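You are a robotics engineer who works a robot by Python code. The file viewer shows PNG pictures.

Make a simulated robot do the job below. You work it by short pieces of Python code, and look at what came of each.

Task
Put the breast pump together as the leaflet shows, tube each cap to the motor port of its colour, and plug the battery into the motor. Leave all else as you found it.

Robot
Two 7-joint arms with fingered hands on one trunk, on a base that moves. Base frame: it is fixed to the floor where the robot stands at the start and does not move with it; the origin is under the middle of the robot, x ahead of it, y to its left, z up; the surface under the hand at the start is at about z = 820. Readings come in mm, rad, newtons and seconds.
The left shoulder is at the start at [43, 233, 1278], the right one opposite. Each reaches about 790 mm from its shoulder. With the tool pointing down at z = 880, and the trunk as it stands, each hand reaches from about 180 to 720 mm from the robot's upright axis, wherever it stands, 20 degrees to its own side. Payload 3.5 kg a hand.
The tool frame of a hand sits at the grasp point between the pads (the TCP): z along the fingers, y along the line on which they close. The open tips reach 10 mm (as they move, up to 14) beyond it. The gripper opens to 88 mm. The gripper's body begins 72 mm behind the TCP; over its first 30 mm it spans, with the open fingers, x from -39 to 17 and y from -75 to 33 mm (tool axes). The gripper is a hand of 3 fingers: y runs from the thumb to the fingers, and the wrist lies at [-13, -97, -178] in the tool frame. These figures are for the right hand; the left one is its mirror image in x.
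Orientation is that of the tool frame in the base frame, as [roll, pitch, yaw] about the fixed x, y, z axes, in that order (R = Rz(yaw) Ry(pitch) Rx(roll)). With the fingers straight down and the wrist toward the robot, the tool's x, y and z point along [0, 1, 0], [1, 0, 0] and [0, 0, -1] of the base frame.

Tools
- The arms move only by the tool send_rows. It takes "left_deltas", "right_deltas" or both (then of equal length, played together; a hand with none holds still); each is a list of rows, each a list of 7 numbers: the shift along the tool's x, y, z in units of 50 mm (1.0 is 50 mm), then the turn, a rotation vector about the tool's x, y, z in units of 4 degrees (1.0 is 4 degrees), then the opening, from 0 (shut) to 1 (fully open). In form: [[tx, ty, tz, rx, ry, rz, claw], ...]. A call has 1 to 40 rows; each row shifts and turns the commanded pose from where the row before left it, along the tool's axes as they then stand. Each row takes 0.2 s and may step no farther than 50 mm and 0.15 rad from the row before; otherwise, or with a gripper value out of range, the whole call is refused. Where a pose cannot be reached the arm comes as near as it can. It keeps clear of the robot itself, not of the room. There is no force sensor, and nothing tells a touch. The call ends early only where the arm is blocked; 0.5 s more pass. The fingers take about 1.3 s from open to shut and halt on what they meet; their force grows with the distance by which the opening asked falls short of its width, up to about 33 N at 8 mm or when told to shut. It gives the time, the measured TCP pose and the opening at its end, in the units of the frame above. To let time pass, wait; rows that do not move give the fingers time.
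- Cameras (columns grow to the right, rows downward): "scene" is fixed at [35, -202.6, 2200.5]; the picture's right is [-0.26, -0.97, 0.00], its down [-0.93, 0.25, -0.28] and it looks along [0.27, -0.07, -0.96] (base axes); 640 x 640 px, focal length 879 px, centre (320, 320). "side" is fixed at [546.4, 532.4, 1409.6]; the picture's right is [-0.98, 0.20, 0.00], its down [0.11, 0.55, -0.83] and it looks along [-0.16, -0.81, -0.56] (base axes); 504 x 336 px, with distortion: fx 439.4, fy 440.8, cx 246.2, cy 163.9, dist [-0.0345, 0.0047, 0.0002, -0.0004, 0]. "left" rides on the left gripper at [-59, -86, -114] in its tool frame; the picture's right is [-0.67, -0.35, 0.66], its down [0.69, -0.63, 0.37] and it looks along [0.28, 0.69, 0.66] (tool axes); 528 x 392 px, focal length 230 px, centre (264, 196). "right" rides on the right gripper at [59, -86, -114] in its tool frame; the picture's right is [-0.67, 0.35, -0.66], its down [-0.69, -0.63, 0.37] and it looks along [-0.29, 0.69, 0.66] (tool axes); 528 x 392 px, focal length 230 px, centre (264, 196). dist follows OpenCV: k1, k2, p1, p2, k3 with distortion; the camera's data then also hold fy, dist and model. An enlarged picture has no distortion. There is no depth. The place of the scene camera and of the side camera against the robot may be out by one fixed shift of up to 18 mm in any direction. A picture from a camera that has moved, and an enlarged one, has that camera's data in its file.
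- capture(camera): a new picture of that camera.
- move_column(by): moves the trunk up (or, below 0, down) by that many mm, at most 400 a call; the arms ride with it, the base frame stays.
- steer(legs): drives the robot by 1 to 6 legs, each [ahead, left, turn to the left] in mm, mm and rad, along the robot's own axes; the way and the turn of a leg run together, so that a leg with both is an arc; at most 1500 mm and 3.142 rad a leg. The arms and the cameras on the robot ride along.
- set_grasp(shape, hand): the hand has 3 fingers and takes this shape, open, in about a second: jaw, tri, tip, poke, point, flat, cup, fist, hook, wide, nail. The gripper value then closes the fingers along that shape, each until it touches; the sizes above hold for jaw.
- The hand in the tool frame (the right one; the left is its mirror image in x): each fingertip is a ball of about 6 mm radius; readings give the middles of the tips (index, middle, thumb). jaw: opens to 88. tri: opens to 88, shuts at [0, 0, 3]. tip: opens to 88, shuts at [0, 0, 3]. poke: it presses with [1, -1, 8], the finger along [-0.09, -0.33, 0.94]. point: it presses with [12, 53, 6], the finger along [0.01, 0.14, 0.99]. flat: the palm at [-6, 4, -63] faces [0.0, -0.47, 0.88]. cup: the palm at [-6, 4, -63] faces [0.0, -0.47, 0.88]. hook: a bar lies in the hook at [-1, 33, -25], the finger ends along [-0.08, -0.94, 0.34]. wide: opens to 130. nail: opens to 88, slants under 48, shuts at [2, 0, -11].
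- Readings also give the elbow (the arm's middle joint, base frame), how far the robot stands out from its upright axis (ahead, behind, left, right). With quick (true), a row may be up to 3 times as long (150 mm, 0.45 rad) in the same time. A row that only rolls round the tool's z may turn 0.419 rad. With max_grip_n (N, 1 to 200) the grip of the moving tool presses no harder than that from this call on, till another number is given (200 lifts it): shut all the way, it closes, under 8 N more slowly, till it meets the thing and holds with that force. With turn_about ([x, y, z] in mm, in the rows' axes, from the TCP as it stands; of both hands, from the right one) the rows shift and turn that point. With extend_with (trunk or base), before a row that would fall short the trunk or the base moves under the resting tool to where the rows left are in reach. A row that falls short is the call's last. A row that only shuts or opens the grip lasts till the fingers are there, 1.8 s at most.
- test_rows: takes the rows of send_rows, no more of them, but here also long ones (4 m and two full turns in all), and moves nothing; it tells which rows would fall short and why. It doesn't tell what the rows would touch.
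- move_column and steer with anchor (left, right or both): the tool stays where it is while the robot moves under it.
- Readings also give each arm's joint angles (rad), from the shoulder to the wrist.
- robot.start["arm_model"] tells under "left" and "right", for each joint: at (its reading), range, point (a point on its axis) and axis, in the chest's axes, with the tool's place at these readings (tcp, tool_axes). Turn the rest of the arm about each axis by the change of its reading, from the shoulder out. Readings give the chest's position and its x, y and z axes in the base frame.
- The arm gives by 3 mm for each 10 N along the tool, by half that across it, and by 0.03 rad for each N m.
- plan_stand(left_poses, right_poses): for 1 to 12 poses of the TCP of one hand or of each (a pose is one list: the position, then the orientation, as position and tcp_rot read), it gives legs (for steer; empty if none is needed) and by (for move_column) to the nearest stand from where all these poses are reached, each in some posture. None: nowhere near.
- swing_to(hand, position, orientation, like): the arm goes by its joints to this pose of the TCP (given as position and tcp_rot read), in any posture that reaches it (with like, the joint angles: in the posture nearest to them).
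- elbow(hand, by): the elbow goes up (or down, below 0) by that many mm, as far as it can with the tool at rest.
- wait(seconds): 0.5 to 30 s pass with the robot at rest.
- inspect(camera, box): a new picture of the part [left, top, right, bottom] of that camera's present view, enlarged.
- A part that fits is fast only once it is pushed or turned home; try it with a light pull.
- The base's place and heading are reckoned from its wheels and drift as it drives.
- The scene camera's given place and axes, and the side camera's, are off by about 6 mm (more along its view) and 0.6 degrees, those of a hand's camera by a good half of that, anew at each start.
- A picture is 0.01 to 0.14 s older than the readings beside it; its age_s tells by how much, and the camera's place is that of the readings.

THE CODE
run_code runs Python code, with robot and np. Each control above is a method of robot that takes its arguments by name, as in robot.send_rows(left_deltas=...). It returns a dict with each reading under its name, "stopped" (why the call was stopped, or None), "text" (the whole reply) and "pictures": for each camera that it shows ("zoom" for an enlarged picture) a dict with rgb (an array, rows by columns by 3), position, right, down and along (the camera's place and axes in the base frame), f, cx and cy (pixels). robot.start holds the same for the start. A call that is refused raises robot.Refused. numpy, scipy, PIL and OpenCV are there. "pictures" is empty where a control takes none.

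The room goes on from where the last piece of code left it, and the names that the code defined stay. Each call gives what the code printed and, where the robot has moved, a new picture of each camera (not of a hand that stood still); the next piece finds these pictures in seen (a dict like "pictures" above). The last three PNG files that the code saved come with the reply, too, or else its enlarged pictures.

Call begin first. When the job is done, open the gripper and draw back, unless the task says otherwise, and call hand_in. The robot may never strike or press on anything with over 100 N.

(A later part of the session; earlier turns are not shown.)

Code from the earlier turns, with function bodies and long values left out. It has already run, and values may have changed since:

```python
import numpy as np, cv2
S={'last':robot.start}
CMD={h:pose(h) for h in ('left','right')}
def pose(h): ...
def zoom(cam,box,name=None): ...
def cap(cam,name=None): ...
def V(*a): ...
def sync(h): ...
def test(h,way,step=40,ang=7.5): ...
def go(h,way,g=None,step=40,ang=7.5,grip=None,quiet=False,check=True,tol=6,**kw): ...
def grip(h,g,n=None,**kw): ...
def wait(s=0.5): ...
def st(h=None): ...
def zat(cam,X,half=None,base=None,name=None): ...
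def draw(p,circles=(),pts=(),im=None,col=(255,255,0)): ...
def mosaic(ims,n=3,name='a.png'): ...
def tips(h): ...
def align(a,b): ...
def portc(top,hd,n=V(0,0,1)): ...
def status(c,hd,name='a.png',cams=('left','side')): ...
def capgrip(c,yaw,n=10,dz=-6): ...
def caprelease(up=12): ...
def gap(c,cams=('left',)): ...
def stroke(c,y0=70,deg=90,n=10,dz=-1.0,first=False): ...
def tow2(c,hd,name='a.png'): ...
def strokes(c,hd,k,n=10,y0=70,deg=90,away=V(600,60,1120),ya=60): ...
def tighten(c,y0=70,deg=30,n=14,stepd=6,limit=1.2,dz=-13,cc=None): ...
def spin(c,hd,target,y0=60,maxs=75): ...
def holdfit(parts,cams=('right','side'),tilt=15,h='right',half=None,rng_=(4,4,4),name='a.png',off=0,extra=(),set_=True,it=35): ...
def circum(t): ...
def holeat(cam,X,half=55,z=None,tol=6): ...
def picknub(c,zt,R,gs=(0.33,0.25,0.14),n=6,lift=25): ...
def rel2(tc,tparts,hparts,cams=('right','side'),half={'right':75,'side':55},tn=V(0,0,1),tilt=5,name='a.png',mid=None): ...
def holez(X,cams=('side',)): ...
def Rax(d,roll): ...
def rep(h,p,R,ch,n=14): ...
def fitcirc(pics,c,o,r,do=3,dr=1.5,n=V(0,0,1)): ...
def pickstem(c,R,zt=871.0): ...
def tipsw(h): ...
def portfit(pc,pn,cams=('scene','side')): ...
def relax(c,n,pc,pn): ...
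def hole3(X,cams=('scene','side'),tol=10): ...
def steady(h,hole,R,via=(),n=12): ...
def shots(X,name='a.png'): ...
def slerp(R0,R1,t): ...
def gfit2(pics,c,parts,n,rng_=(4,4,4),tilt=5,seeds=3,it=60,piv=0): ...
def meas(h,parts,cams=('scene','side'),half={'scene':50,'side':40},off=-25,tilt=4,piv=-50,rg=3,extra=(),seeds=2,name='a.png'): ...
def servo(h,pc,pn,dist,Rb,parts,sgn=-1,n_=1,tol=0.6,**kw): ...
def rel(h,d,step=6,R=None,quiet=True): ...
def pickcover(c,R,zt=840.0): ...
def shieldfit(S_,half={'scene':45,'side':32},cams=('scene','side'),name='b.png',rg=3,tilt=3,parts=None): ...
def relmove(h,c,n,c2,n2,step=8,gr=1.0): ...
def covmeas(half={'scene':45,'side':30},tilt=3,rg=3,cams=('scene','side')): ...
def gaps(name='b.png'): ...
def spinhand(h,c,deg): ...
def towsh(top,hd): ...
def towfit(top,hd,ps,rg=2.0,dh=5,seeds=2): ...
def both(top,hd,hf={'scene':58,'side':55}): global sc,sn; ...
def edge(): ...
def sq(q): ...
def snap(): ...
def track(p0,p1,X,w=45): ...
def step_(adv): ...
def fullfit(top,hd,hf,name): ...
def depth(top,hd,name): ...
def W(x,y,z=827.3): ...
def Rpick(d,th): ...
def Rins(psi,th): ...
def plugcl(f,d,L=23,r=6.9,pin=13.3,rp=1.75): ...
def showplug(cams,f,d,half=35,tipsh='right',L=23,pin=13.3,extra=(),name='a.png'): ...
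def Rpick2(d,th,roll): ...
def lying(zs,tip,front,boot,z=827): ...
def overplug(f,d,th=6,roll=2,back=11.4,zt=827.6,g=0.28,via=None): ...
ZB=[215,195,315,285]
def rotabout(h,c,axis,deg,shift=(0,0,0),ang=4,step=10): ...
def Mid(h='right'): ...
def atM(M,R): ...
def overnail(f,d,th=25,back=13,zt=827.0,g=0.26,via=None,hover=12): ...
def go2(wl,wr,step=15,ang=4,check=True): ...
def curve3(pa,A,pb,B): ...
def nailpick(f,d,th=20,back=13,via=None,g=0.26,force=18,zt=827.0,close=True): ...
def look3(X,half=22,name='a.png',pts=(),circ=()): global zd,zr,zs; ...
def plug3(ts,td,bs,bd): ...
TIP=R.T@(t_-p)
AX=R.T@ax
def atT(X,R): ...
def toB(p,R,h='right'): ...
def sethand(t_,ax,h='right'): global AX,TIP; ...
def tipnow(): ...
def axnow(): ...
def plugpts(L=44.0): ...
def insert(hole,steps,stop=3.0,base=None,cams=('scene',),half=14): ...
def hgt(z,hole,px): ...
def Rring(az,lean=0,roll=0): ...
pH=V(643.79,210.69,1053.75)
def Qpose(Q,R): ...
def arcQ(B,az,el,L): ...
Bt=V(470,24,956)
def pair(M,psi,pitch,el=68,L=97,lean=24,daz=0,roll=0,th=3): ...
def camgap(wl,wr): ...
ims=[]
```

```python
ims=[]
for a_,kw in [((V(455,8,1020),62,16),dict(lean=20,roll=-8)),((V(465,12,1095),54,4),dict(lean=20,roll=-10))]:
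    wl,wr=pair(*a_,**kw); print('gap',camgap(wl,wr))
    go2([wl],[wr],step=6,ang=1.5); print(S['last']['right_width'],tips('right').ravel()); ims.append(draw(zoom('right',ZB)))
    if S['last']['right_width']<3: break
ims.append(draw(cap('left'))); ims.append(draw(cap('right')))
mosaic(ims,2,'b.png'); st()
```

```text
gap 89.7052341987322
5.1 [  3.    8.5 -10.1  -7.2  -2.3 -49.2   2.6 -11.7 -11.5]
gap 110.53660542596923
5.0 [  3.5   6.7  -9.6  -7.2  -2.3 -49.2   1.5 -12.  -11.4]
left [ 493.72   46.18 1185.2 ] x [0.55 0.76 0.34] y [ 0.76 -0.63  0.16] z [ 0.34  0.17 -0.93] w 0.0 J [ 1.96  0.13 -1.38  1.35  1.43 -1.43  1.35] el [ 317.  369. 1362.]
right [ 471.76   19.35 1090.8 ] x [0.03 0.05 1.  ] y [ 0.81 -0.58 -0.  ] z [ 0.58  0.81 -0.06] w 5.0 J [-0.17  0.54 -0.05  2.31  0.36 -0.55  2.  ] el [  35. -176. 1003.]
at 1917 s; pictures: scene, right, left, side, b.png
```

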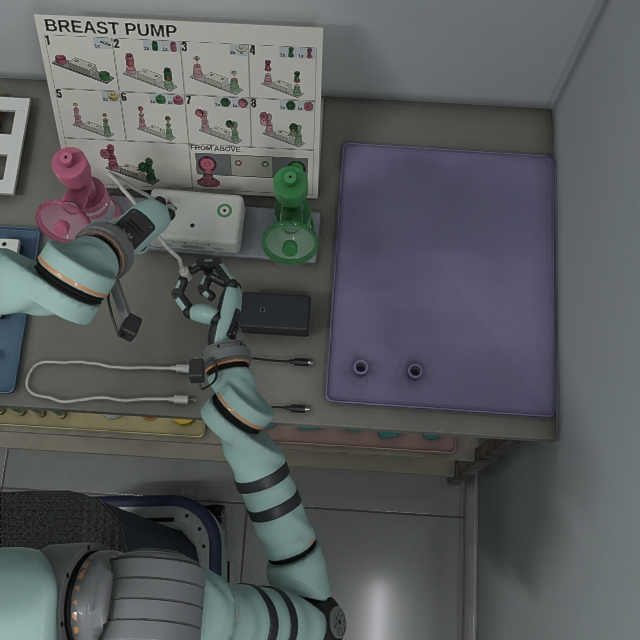

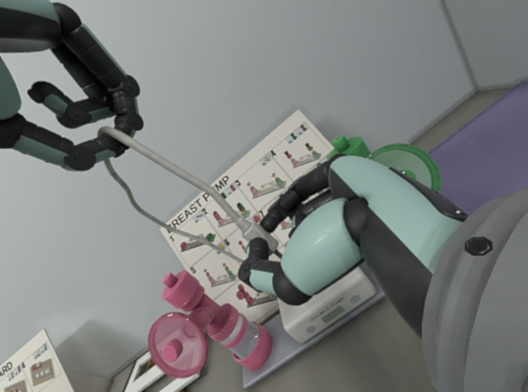

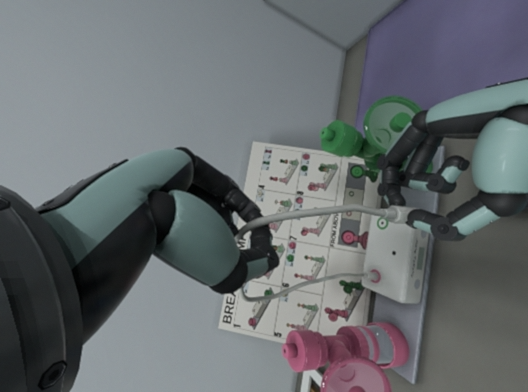

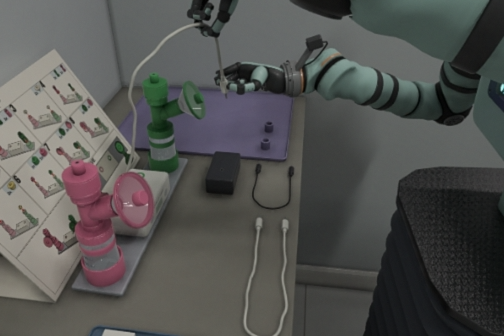

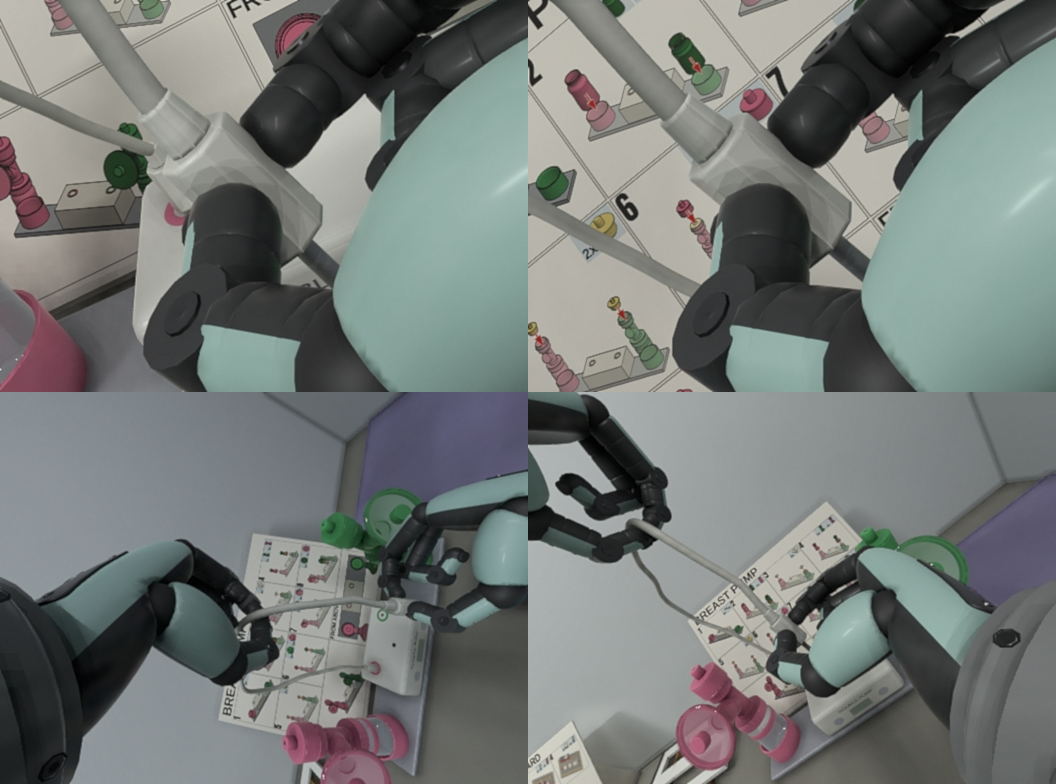

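```python
zs=zat('scene',Mid()+V(0,0,-6),half=17); zd=zat('side',Mid()+V(0,0,-6),half=18)
mosaic([draw(zs),draw(zd)],2,'a.png')
def test2(ws):
    return test('left',[w[0] for w in ws]),test('right',[w[1] for w in ws])
ws=[pair(V(540,40,1095),50,4,lean=22,roll=-12),pair(V(605,100,1095),46,4,lean=26,roll=-15),pair(V(644,211,1095),45,4,lean=26,roll=-12)]
print(test2(ws))
```

```text
('every row is in reach', 'every row is in reach')
at 1917 s; pictures: scene, side, a.png
```

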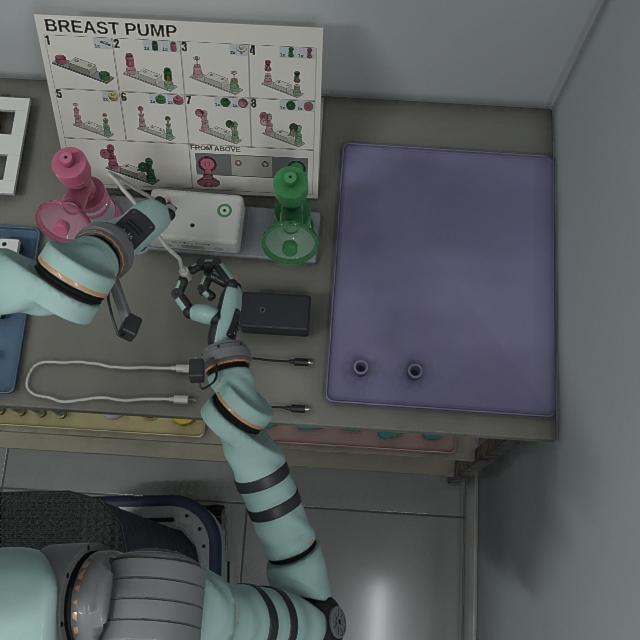

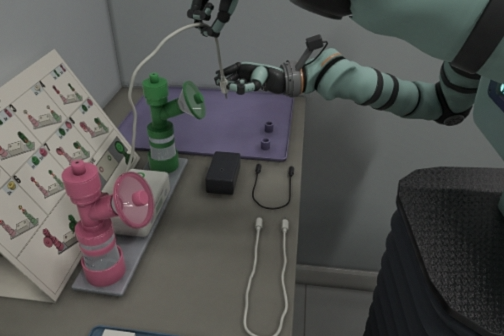

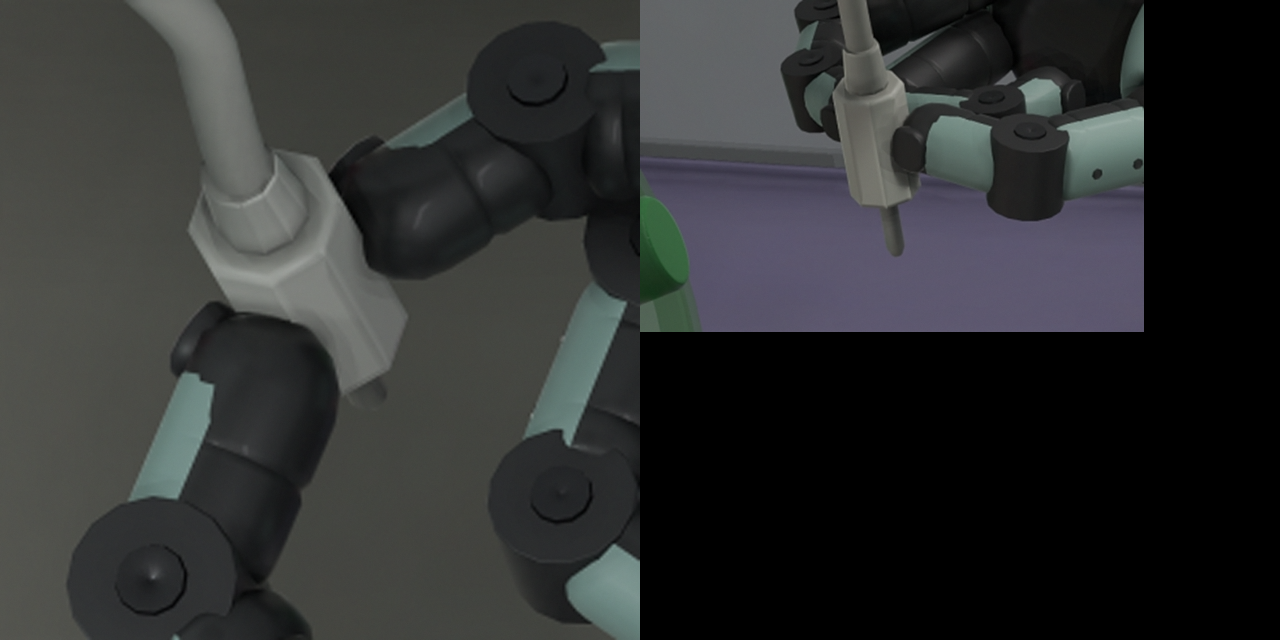

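```python
t_,ax=plug3((367,390),(256,248),(240,171),(221,47)); sethand(t_+ax*1.75,ax); print(TIP,AX)
ims=[]
for wl,wr in ws:
    go2([wl],[wr],step=8,ang=2); print(S['last']['right_width'],tips('right').ravel(),np.round(S['last']['right_joint angles'],2)); ims.append(draw(zoom('right',ZB)))
    if S['last']['right_width']<3: break
wait(1); print(tipnow()-pH,axnow())
zs=zat('scene',pH+V(0,0,22),half=20); zd=zat('side',pH+V(0,0,22),half=26)
mosaic(ims,3,'b.png'); mosaic([draw(z,pts=[pH]+plugpts()) for z in (zs,zd)],2,'a.png')
```

```text
tip [ 464.7    11.45 1070.57] [0.13 0.13] boot [ 469.02   16.38 1112.07] [0. 0.] len 42.0
axis [-0.1  -0.12 -0.99] tilt 9.0 tool [-1.   -0.01 -0.1 ] theta -5.6 tip tool [-20.8   -1.11  -9.34]
[-23.3   -1.79 -10.07] [-1.   -0.01 -0.09]
5.0 [  2.9   7.9 -10.4  -7.2  -2.3 -49.2   1.5 -12.  -11.4] [ 0.08  0.37 -0.09  2.11  0.26 -0.66  2.  ]
5.1 [  2.9   7.9 -10.4  -7.2  -2.3 -49.2   0.5 -11.4 -11. ] [ 0.31  0.22 -0.18  1.87 -0.02 -0.71  2.16]
5.1 [  2.9   7.9 -10.4  -7.2  -2.3 -49.2   1.6 -13.  -10.6] [ 0.53  0.04 -0.31  1.57 -0.42 -0.74  2.47]
[-0.38 -0.36 15.09] [-0.12 -0.1  -0.99]
at 1928 s; pictures: scene, right, left, side, b.png, a.png
```

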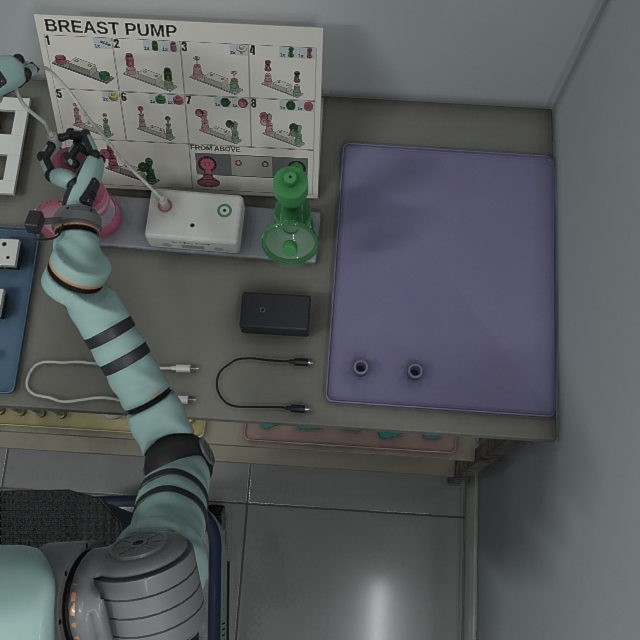

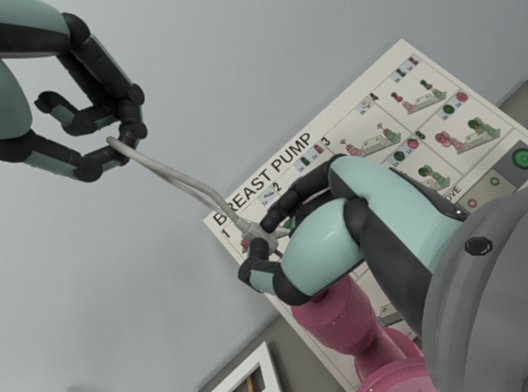

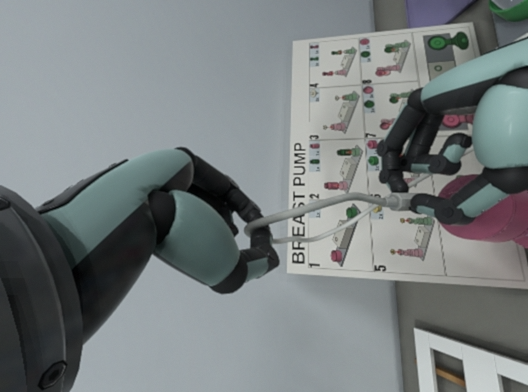

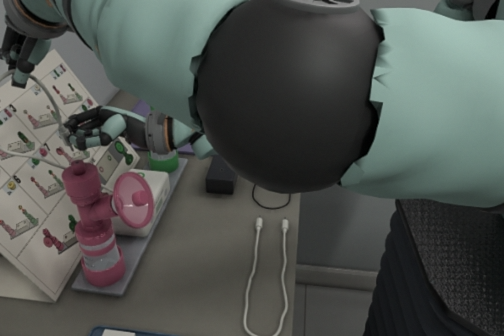

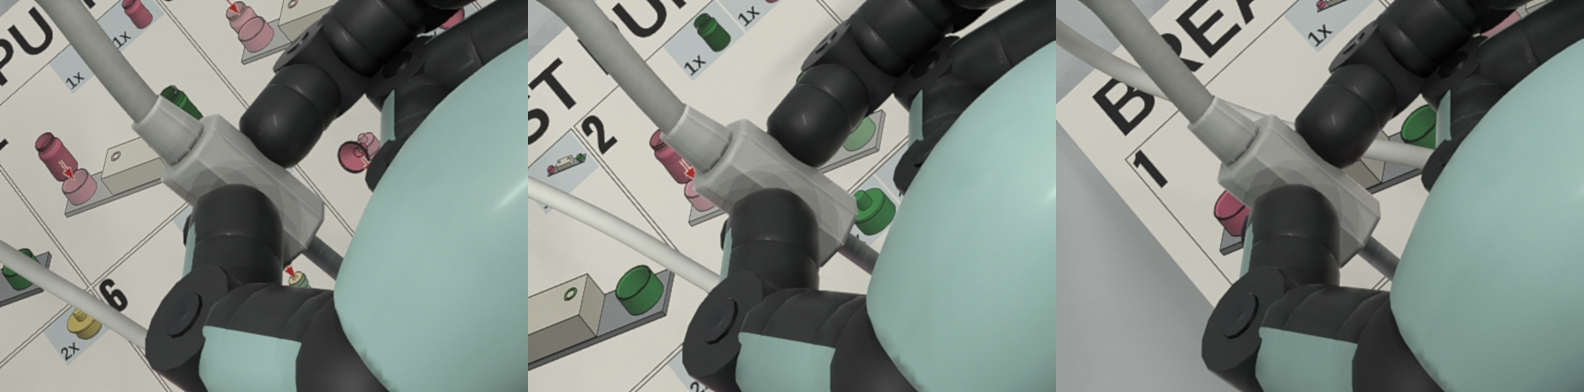

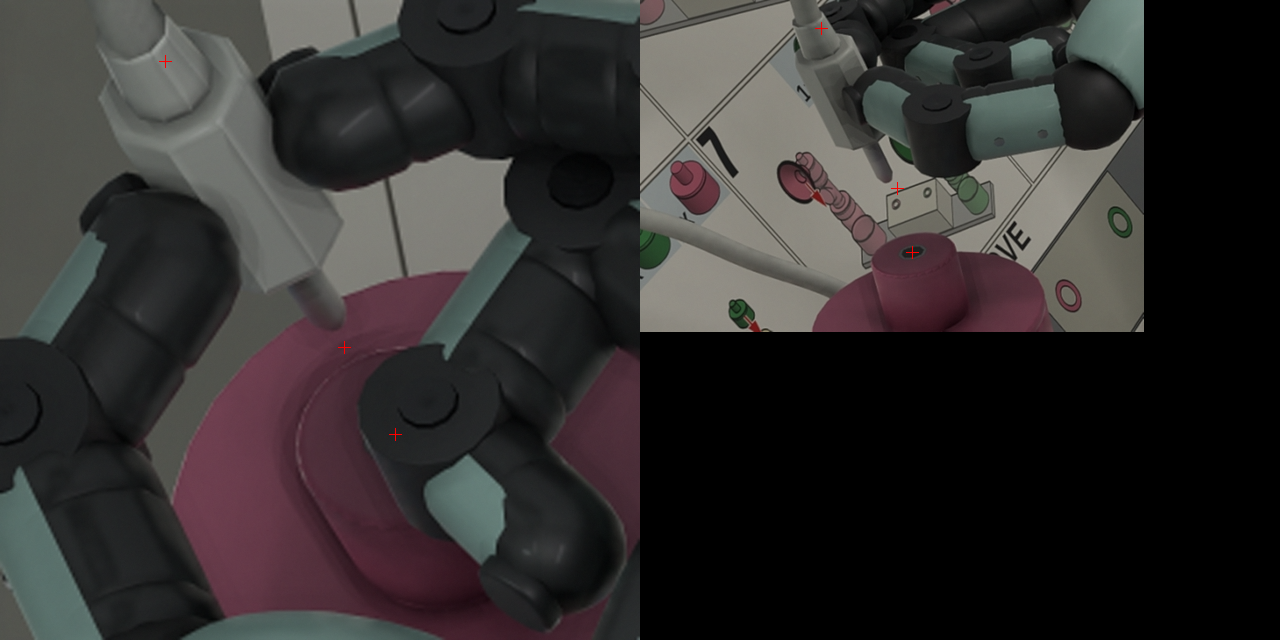

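```python
t_,ax=plug3((328,312),(244,174),(136,42),(170,18)); sethand(t_+ax*1.75,ax); print(tipnow()-pH); st()
zd=zat('side',V(590,190,1050),half=60); zr=cap('right'); zs=zat('scene',V(590,190,1050),half=60)
mosaic([draw(zs),draw(zd),draw(zr)],3,'a.png')
```

```text
tip [ 645.26  211.12 1074.41] [0.2 0.2] boot [ 649.01  216.43 1115.65] [0.37 0.37] len 41.7
axis [-0.09 -0.13 -0.99] tilt 9.0 tool [-0.99  0.02 -0.1 ] theta -5.8 tip tool [-20.23  -1.39  -7.94]
[ 1.32  0.21 18.94]
left [ 677.87  243.21 1183.9 ] x [0.63 0.64 0.44] y [ 0.63 -0.75  0.19] z [ 0.45  0.16 -0.88] w 0.0 J [ 1.68  0.48 -1.29  1.09  1.41 -0.93  0.32] el [ 334.  494. 1312.]
right [ 652.55  216.57 1094.2 ] x [0.04 0.04 1.  ] y [ 0.71 -0.7   0.  ] z [ 0.7   0.71 -0.05] w 5.6 J [ 0.53  0.04 -0.31  1.57 -0.41 -0.73  2.47] el [226.   9. 999.]
at 1928 s; pictures: a.png
```

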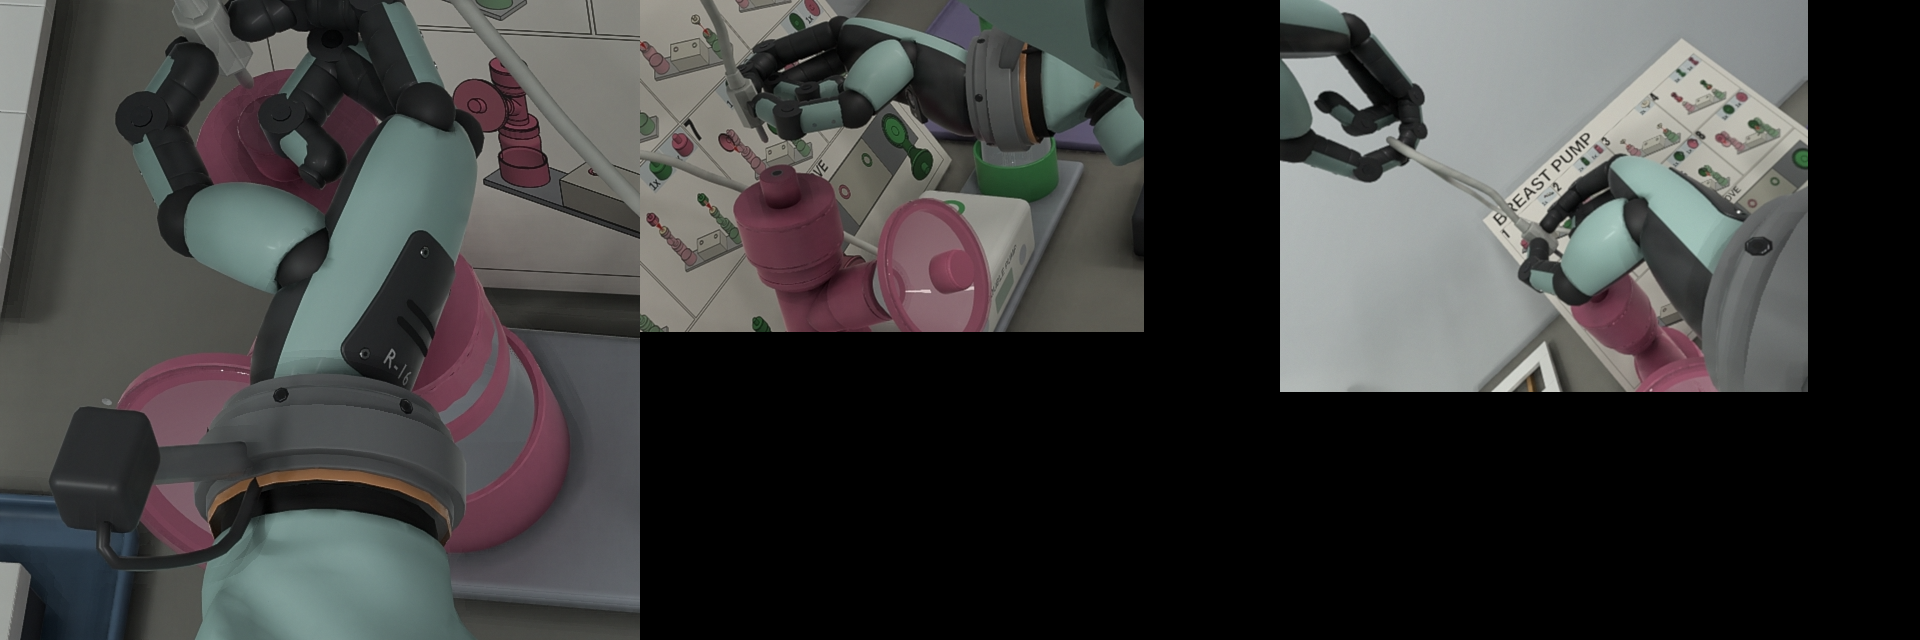

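```python
def both_to(tip,R,ring_az,el=72,L=97,lean=26,roll=-10,**kw):
    wr=atT(tip,R); B=np.array(tip,float)-44*(R@AX); wl=Qpose(arcQ(B,ring_az,el,L),Rring(ring_az,lean,roll)); return wl,wr
wl,wr=both_to(pH+V(0,0,16),Rins(70,1),58); print(camgap(wl,wr),test2([(wl,wr)]),wl[0]-CMD['left'][0])
go2([wl],[wr],step=5,ang=1.5); wait(1); st(); print(tips('right').ravel())
zs=zat('scene',pH+V(0,0,22),half=20); zd=zat('side',pH+V(0,0,22),half=28)
mosaic([draw(z,pts=[pH]+plugpts()) for z in (zs,zd)]+[draw(zoom('right',ZB))],3,'a.png')
```

```text
127.30720638512247 ('every row is in reach', 'every row is in reach') [-11.19   6.07   5.71]
left [ 668.26  247.86 1188.2 ] x [0.48 0.77 0.43] y [ 0.8  -0.58  0.15] z [ 0.37  0.27 -0.89] w 0.0 J [ 1.77  0.45 -1.39  1.12  1.37 -1.12  0.72] el [ 335.  478. 1335.]
right [ 646.72  217.14 1094.6 ] x [-0.  0.  1.] y [ 0.94 -0.34  0.  ] z [ 0.34  0.94 -0.  ] w 4.5 J [ 0.65  0.46 -0.56  1.5   0.05 -0.3   2.36] el [ 269.  -95. 1050.]
[  2.9   6.8  -9.4  -7.2  -2.3 -49.2   1.6 -13.  -10.6]
at 1933 s; pictures: scene, right, left, side, a.png
```

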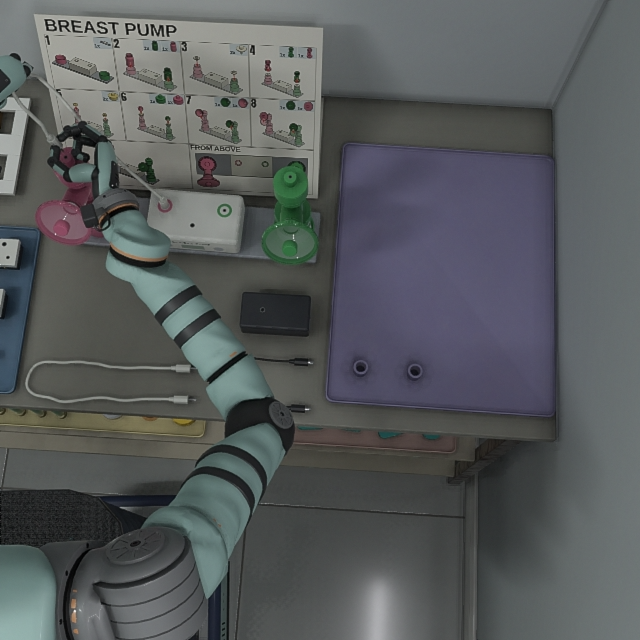

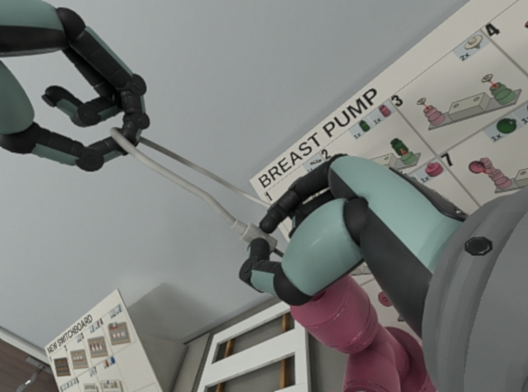

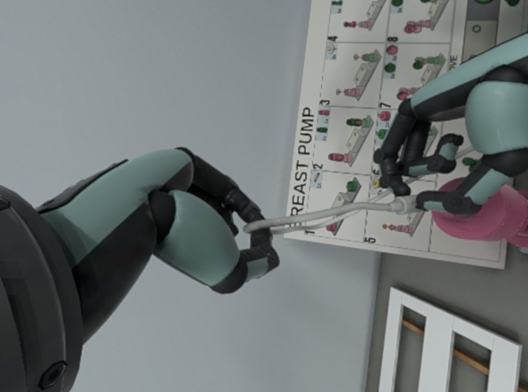

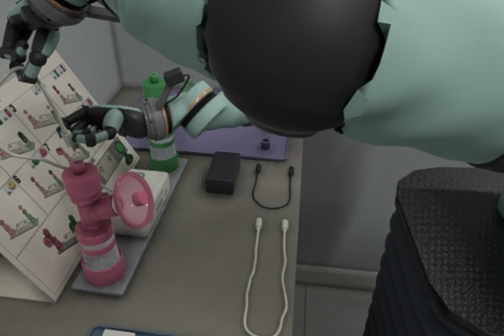

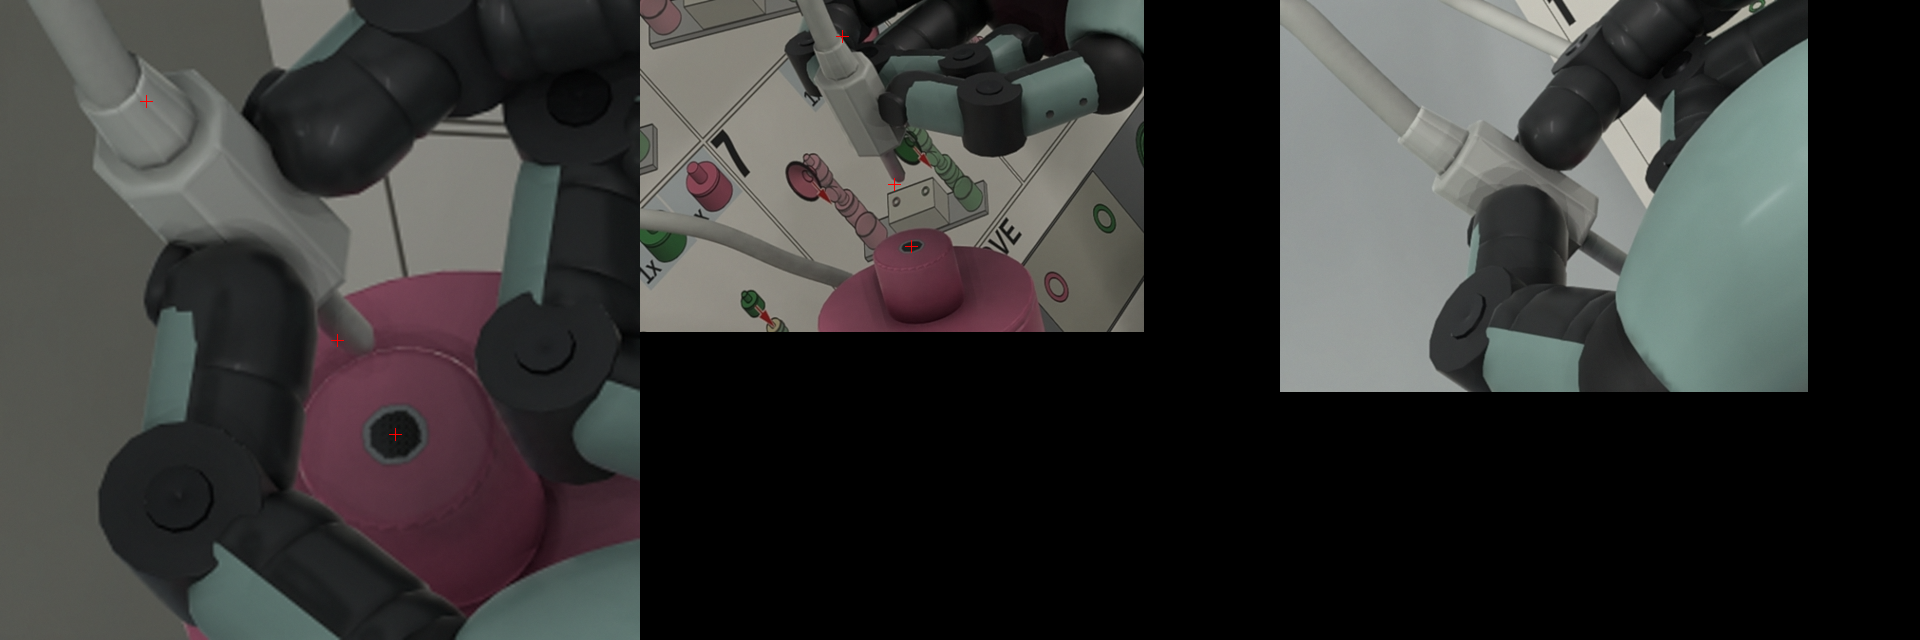

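```python
import inspect as _insp
t_,ax=plug3((357,335),(257,173),(108,80),(187,42))
print(t_,ax, np.degrees(np.arccos(-ax[2])))
print(pH)
st()
zs=zat('scene',pH+V(0,0,22),half=20); zd=zat('side',pH+V(0,0,22),half=28)
```

```text
tip [ 643.79  208.68 1073.15] [0.14 0.14] boot [ 645.93  218.79 1113.91] [0.12 0.12] len 42.0
axis [-0.05 -0.24 -0.97] tilt 14.2 tool [-0.97  0.03 -0.24] theta -13.9 tip tool [-21.47   0.04  -8.88]
[ 643.79  208.68 1073.15] [-0.05 -0.24 -0.97] 14.22551389574716
[ 643.79  210.69 1053.75]
left [ 668.26  247.86 1188.2 ] x [0.48 0.77 0.43] y [ 0.8  -0.58  0.15] z [ 0.37  0.27 -0.89] w 0.0 J [ 1.77  0.45 -1.39  1.12  1.37 -1.12  0.72] el [ 335.  478. 1335.]
right [ 646.72  217.14 1094.6 ] x [-0.  0.  1.] y [ 0.94 -0.34  0.  ] z [ 0.34  0.94 -0.  ] w 4.5 J [ 0.65  0.46 -0.56  1.5   0.05 -0.3   2.36] el [ 269.  -95. 1050.]
at 1933 s; pictures: 4197_zoom.png, 4199_zoom.png
```

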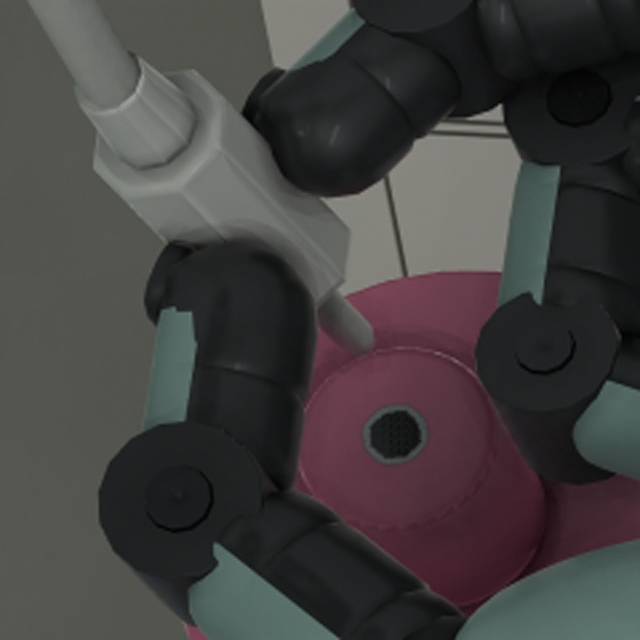

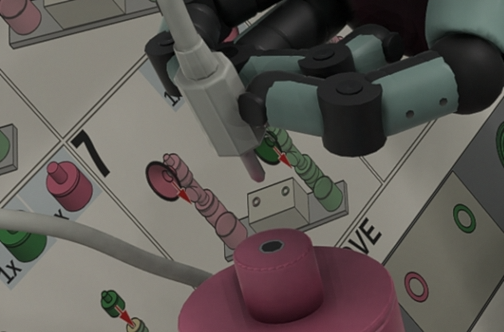

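```python
sethand(t_+ax*1.75,ax)
pl,Rl=pose('left'); pr,Rr=pose('right')
print(camgap((pl,Rl),(pr,Rr)), camgap((pl+V(-4,-18,2),Rl),(pr,Rr)))
print(CMD)
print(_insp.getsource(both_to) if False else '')
a=zat('side',pH+V(0,20,100),half=130)
b=zat('scene',pH+V(0,20,100),half=110)
```

```text
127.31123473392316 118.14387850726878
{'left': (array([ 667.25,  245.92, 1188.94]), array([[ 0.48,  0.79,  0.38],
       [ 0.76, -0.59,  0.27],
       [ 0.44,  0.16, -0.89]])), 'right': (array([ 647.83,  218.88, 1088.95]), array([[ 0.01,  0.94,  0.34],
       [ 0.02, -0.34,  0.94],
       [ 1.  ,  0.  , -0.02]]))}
at 1933 s; pictures: 4201_zoom.png, 4203_zoom.png
```

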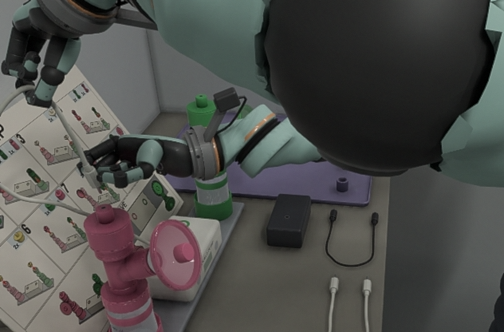

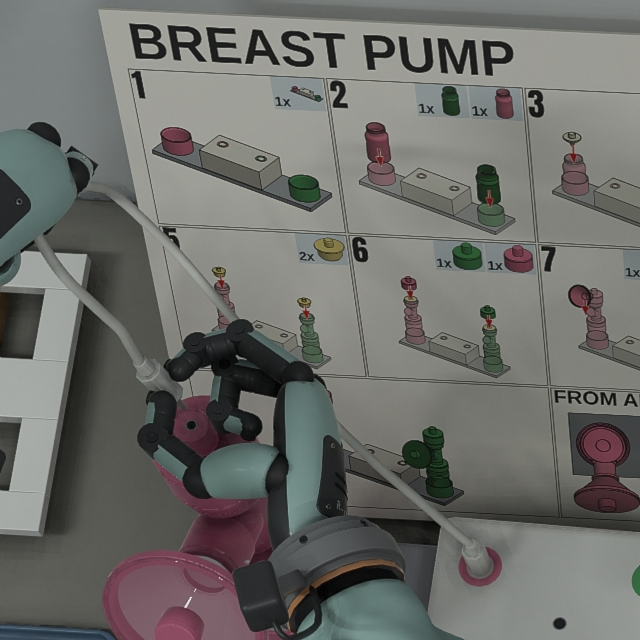

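```python
sync('left'); sync('right')
pl,Rl=pose('left')
go('left',[(pl+V(-4,-18,2),Rl)],step=5,tol=14)
wait(1.0)
st()
zs=zat('scene',pH+V(0,0,22),half=20); zd=zat('side',pH+V(0,0,22),half=28)
```

```text
left [ 663.36  230.61 1193.  ] err [-0.9   0.76  2.8 ] rot [0. 0. 0.] w 0.0 elb [ 334.  470. 1339.]
left [ 663.42  230.74 1192.9 ] x [0.48 0.77 0.43] y [ 0.8  -0.58  0.15] z [ 0.37  0.27 -0.89] w 0.0 J [ 1.78  0.41 -1.39  1.1   1.37 -1.15  0.74] el [ 334.  470. 1339.]
right [ 646.69  216.92 1094.4 ] x [-0.  0.  1.] y [ 0.94 -0.34  0.  ] z [ 0.34  0.94 -0.  ] w 0.1 J [ 0.65  0.46 -0.56  1.5   0.05 -0.3   2.36] el [ 269.  -95. 1050.]
at 1938 s; pictures: scene, right, left, side, 4208_zoom.png, 4210_zoom.png
```

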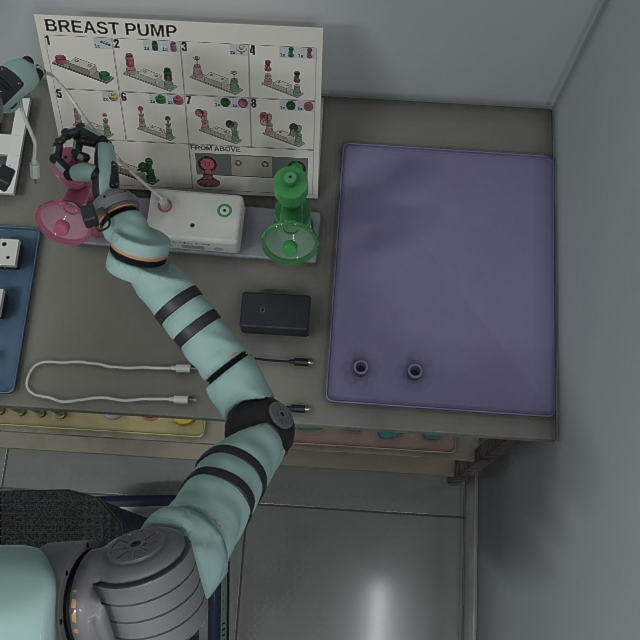

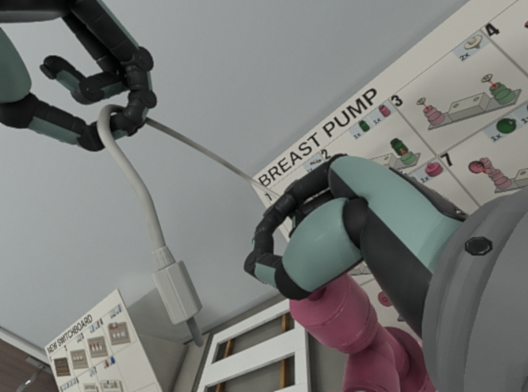

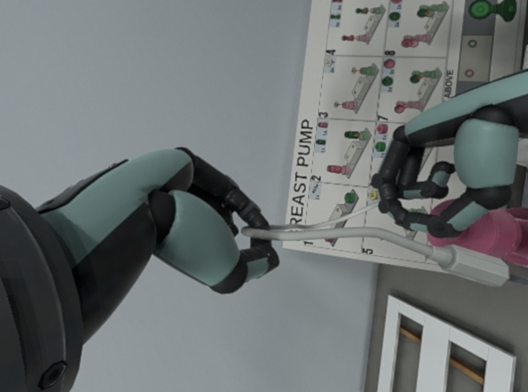

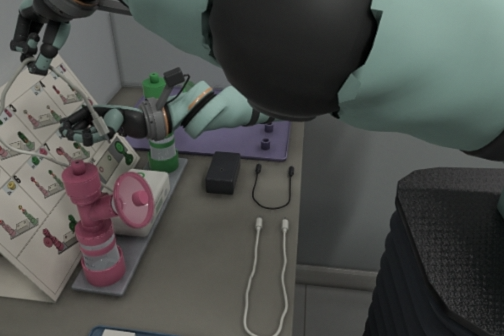

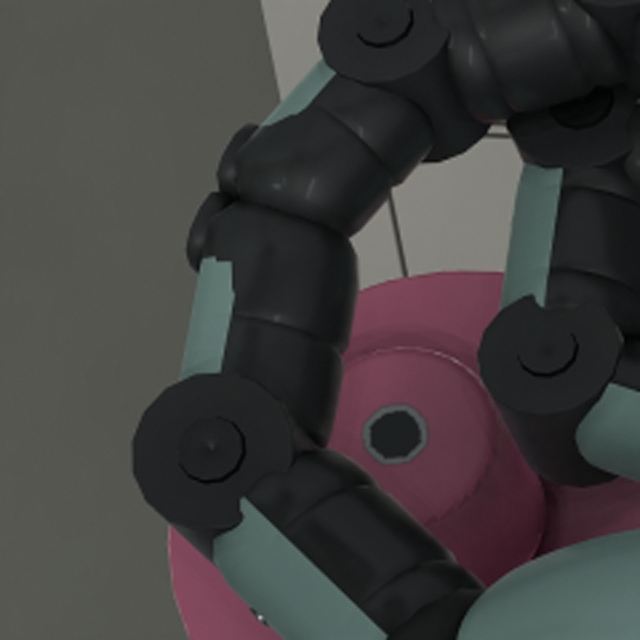

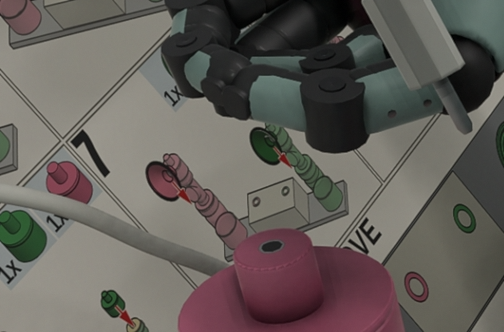

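```python
pr,Rr=pose('right')
go('right',[(pr-Rr[:,2]*25+V(0,0,15),Rr)],step=10,tol=14)
wait(1.0)
st()
X=V(620,270,1100)
zs=zat('scene',X,half=45); zd=zat('side',X,half=55)
```

```text
right [ 639.05  194.56 1107.6 ] err [ 0.91  1.13 -1.88] rot [0. 0. 0.] w 0.1 elb [ 264. -119. 1053.]
left [ 663.4   230.52 1192.9 ] x [0.48 0.77 0.43] y [ 0.8  -0.58  0.15] z [ 0.37  0.27 -0.89] w 0.0 J [ 1.78  0.41 -1.39  1.1   1.37 -1.15  0.74] el [ 334.  470. 1339.]
right [ 637.11  195.25 1107.5 ] x [-0.  0.  1.] y [ 0.94 -0.34  0.  ] z [ 0.34  0.94 -0.  ] w 0.1 J [ 0.63  0.55 -0.56  1.6   0.12 -0.34  2.37] el [ 266. -122. 1057.]
at 1940 s; pictures: scene, right, side, 4216_zoom.png, 4218_zoom.png
```

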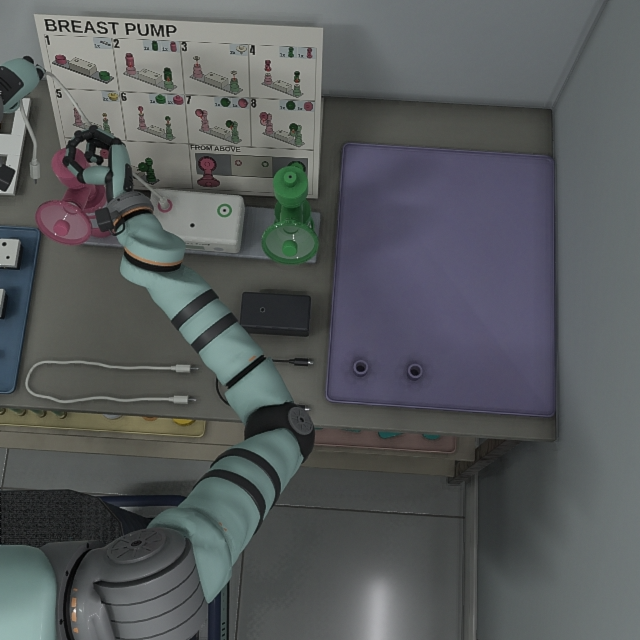

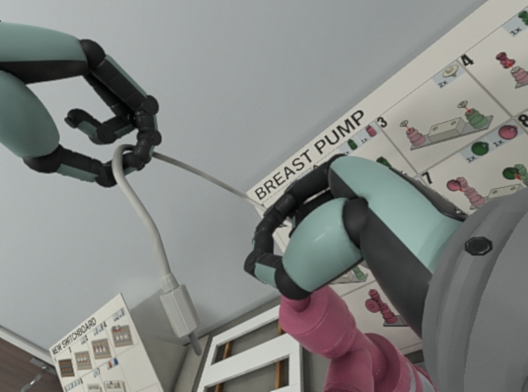

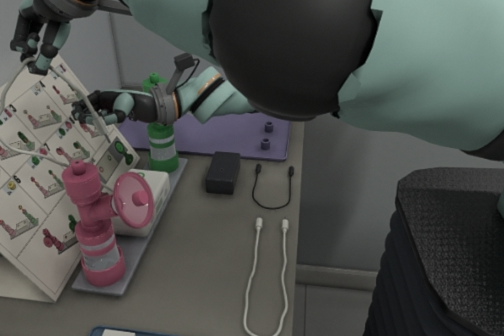

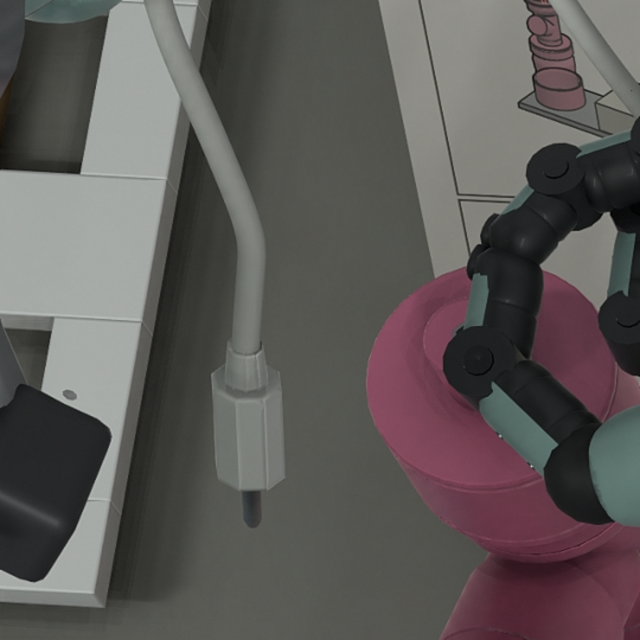

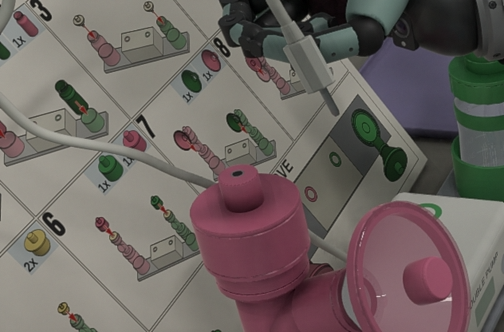

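```python
t_,ax=plug3((252,519),(334,111),(245,349),(289,27))
zr=zoom('right',[90,130,250,380])
```

```text
tip [ 579.26  228.15 1103.88] [0.51 0.51] boot [ 596.32  220.84 1139.81] [0.18 0.18] len 40.4
axis [-0.42  0.18 -0.89] tilt 27.3 tool [-0.89 -0.46  0.03] theta 1.6 tip tool [ -3.27 -65.63  11.14]
at 1940 s; pictures: 4220_zoom.png
```

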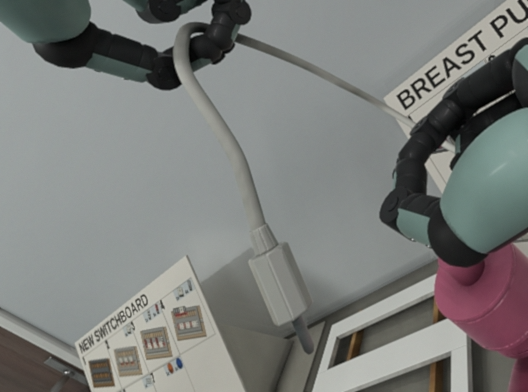

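```python
pr,Rr=pose('right')
go('right',[(pr-Rr[:,2]*45+V(0,0,5),Rr)],step=15,tol=14)
r=robot.set_grasp(shape='jaw',hand='right')
print(r['stopped'])
sync('right')
grip('right',12/88,n=30)
wait(0.6)
st()
print(tips('right'))
pr,Rr=pose('right')
zs=zat('scene',pr-Rr[:,2]*20,half=45)
zr=zoom('right',[200,130,400,330])
```

```text
right [ 621.52  153.18 1112.1 ] err [-0.19  0.21 -0.54] rot [0. 0. 0.] w 0.1 elb [ 244. -162. 1066.]
None
right [ 621.59  153.31 1112.  ] err [ 0.06  0.13 -0.1 ] rot [0. 0. 0.] w 10.9 elb [ 248. -165. 1067.]
left [ 663.43  230.42 1192.9 ] x [0.48 0.77 0.43] y [ 0.8  -0.58  0.15] z [ 0.37  0.27 -0.89] w 0.0 J [ 1.78  0.41 -1.39  1.1   1.37 -1.15  0.74] el [ 334.  470. 1339.]
right [ 621.59  153.31 1112.  ] x [-0.  0.  1.] y [ 0.94 -0.34  0.  ] z [ 0.34  0.94 -0.  ] w 12.5 J [ 0.56  0.68 -0.55  1.7   0.14 -0.31  2.43] el [ 248. -165. 1067.]
[[  5.2  11.2   3.8]
 [ -9.1  12.    3.3]
 [  0.  -12.8   2.5]]
at 1945 s; pictures: scene, right, side, 4227_zoom.png, 4228_zoom.png
```

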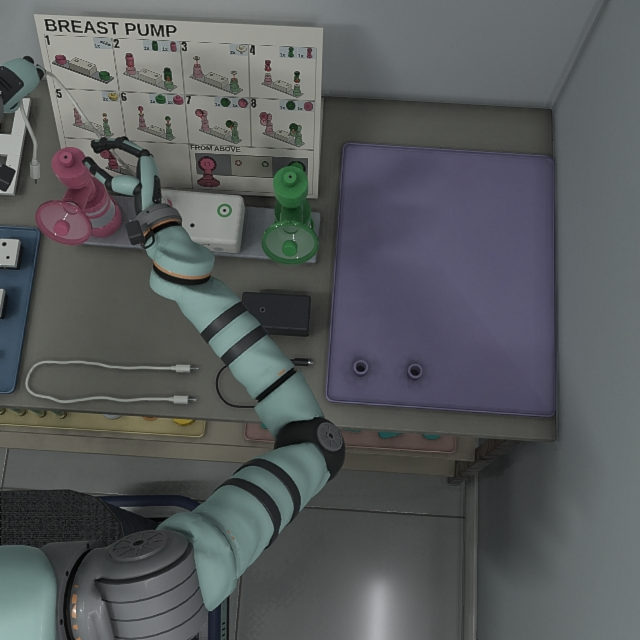

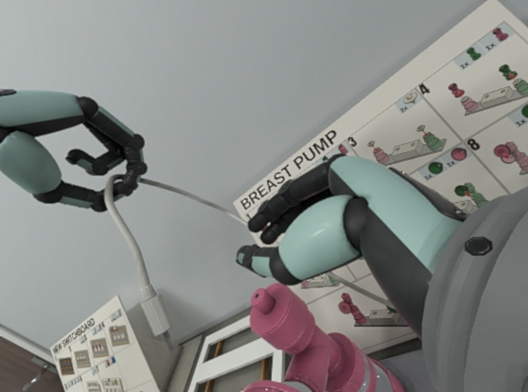

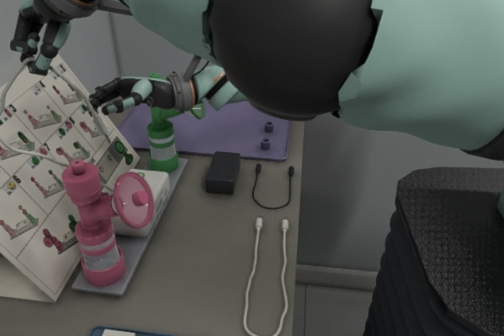

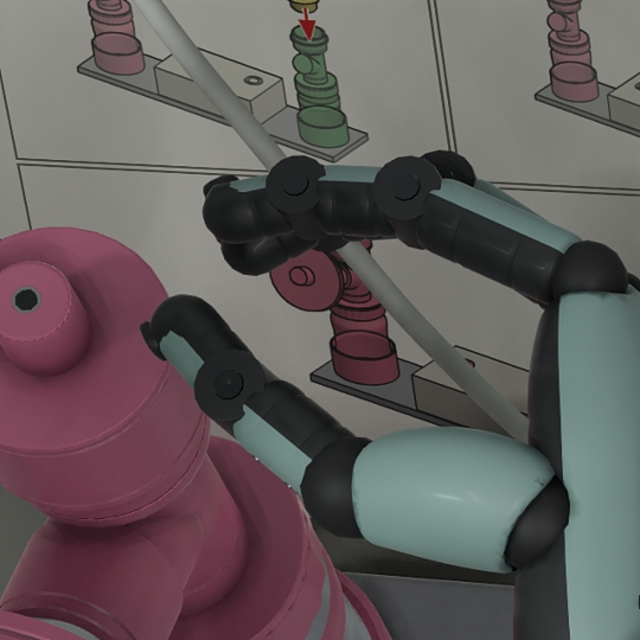

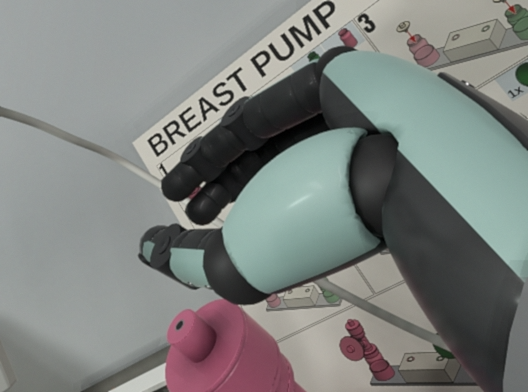

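```python
Rf=Rins(70,2)
Rg=align(V(0,0,-1),ax)@Rf
bc=t_-ax*23.0     # body centre
JG=V(-4,-0.5,2.6)
pg=bc-Rg@JG
print(pg,Rg, camgap(pose('left'),(pg,Rg)))
pr,Rr=pose('right')
way=[(pg-Rg[:,2]*55+V(0,0,3),Rg),(pg-Rg[:,2]*25,Rg)]
print(test('right',way+[(pg,Rg)]))
print(robot.start['arm_model']['right'] if False else [j['range'] for j in robot.start['arm_model']['right']['joints']] if isinstance(robot.start['arm_model']['right'],dict) and 'joints' in robot.start['arm_model']['right'] else list(robot.start['arm_model']['right'].keys()))
```

```text
[ 590.25  220.8  1127.65] [[ 0.43  0.84  0.33]
 [-0.15 -0.3   0.94]
 [ 0.89 -0.46 -0.01]] 84.346344532253
every row is in reach
['at', 'range', 'point', 'axis', 'slides', 'tcp', 'tool_axes']
at 1945 s; pictures: scene, side
```

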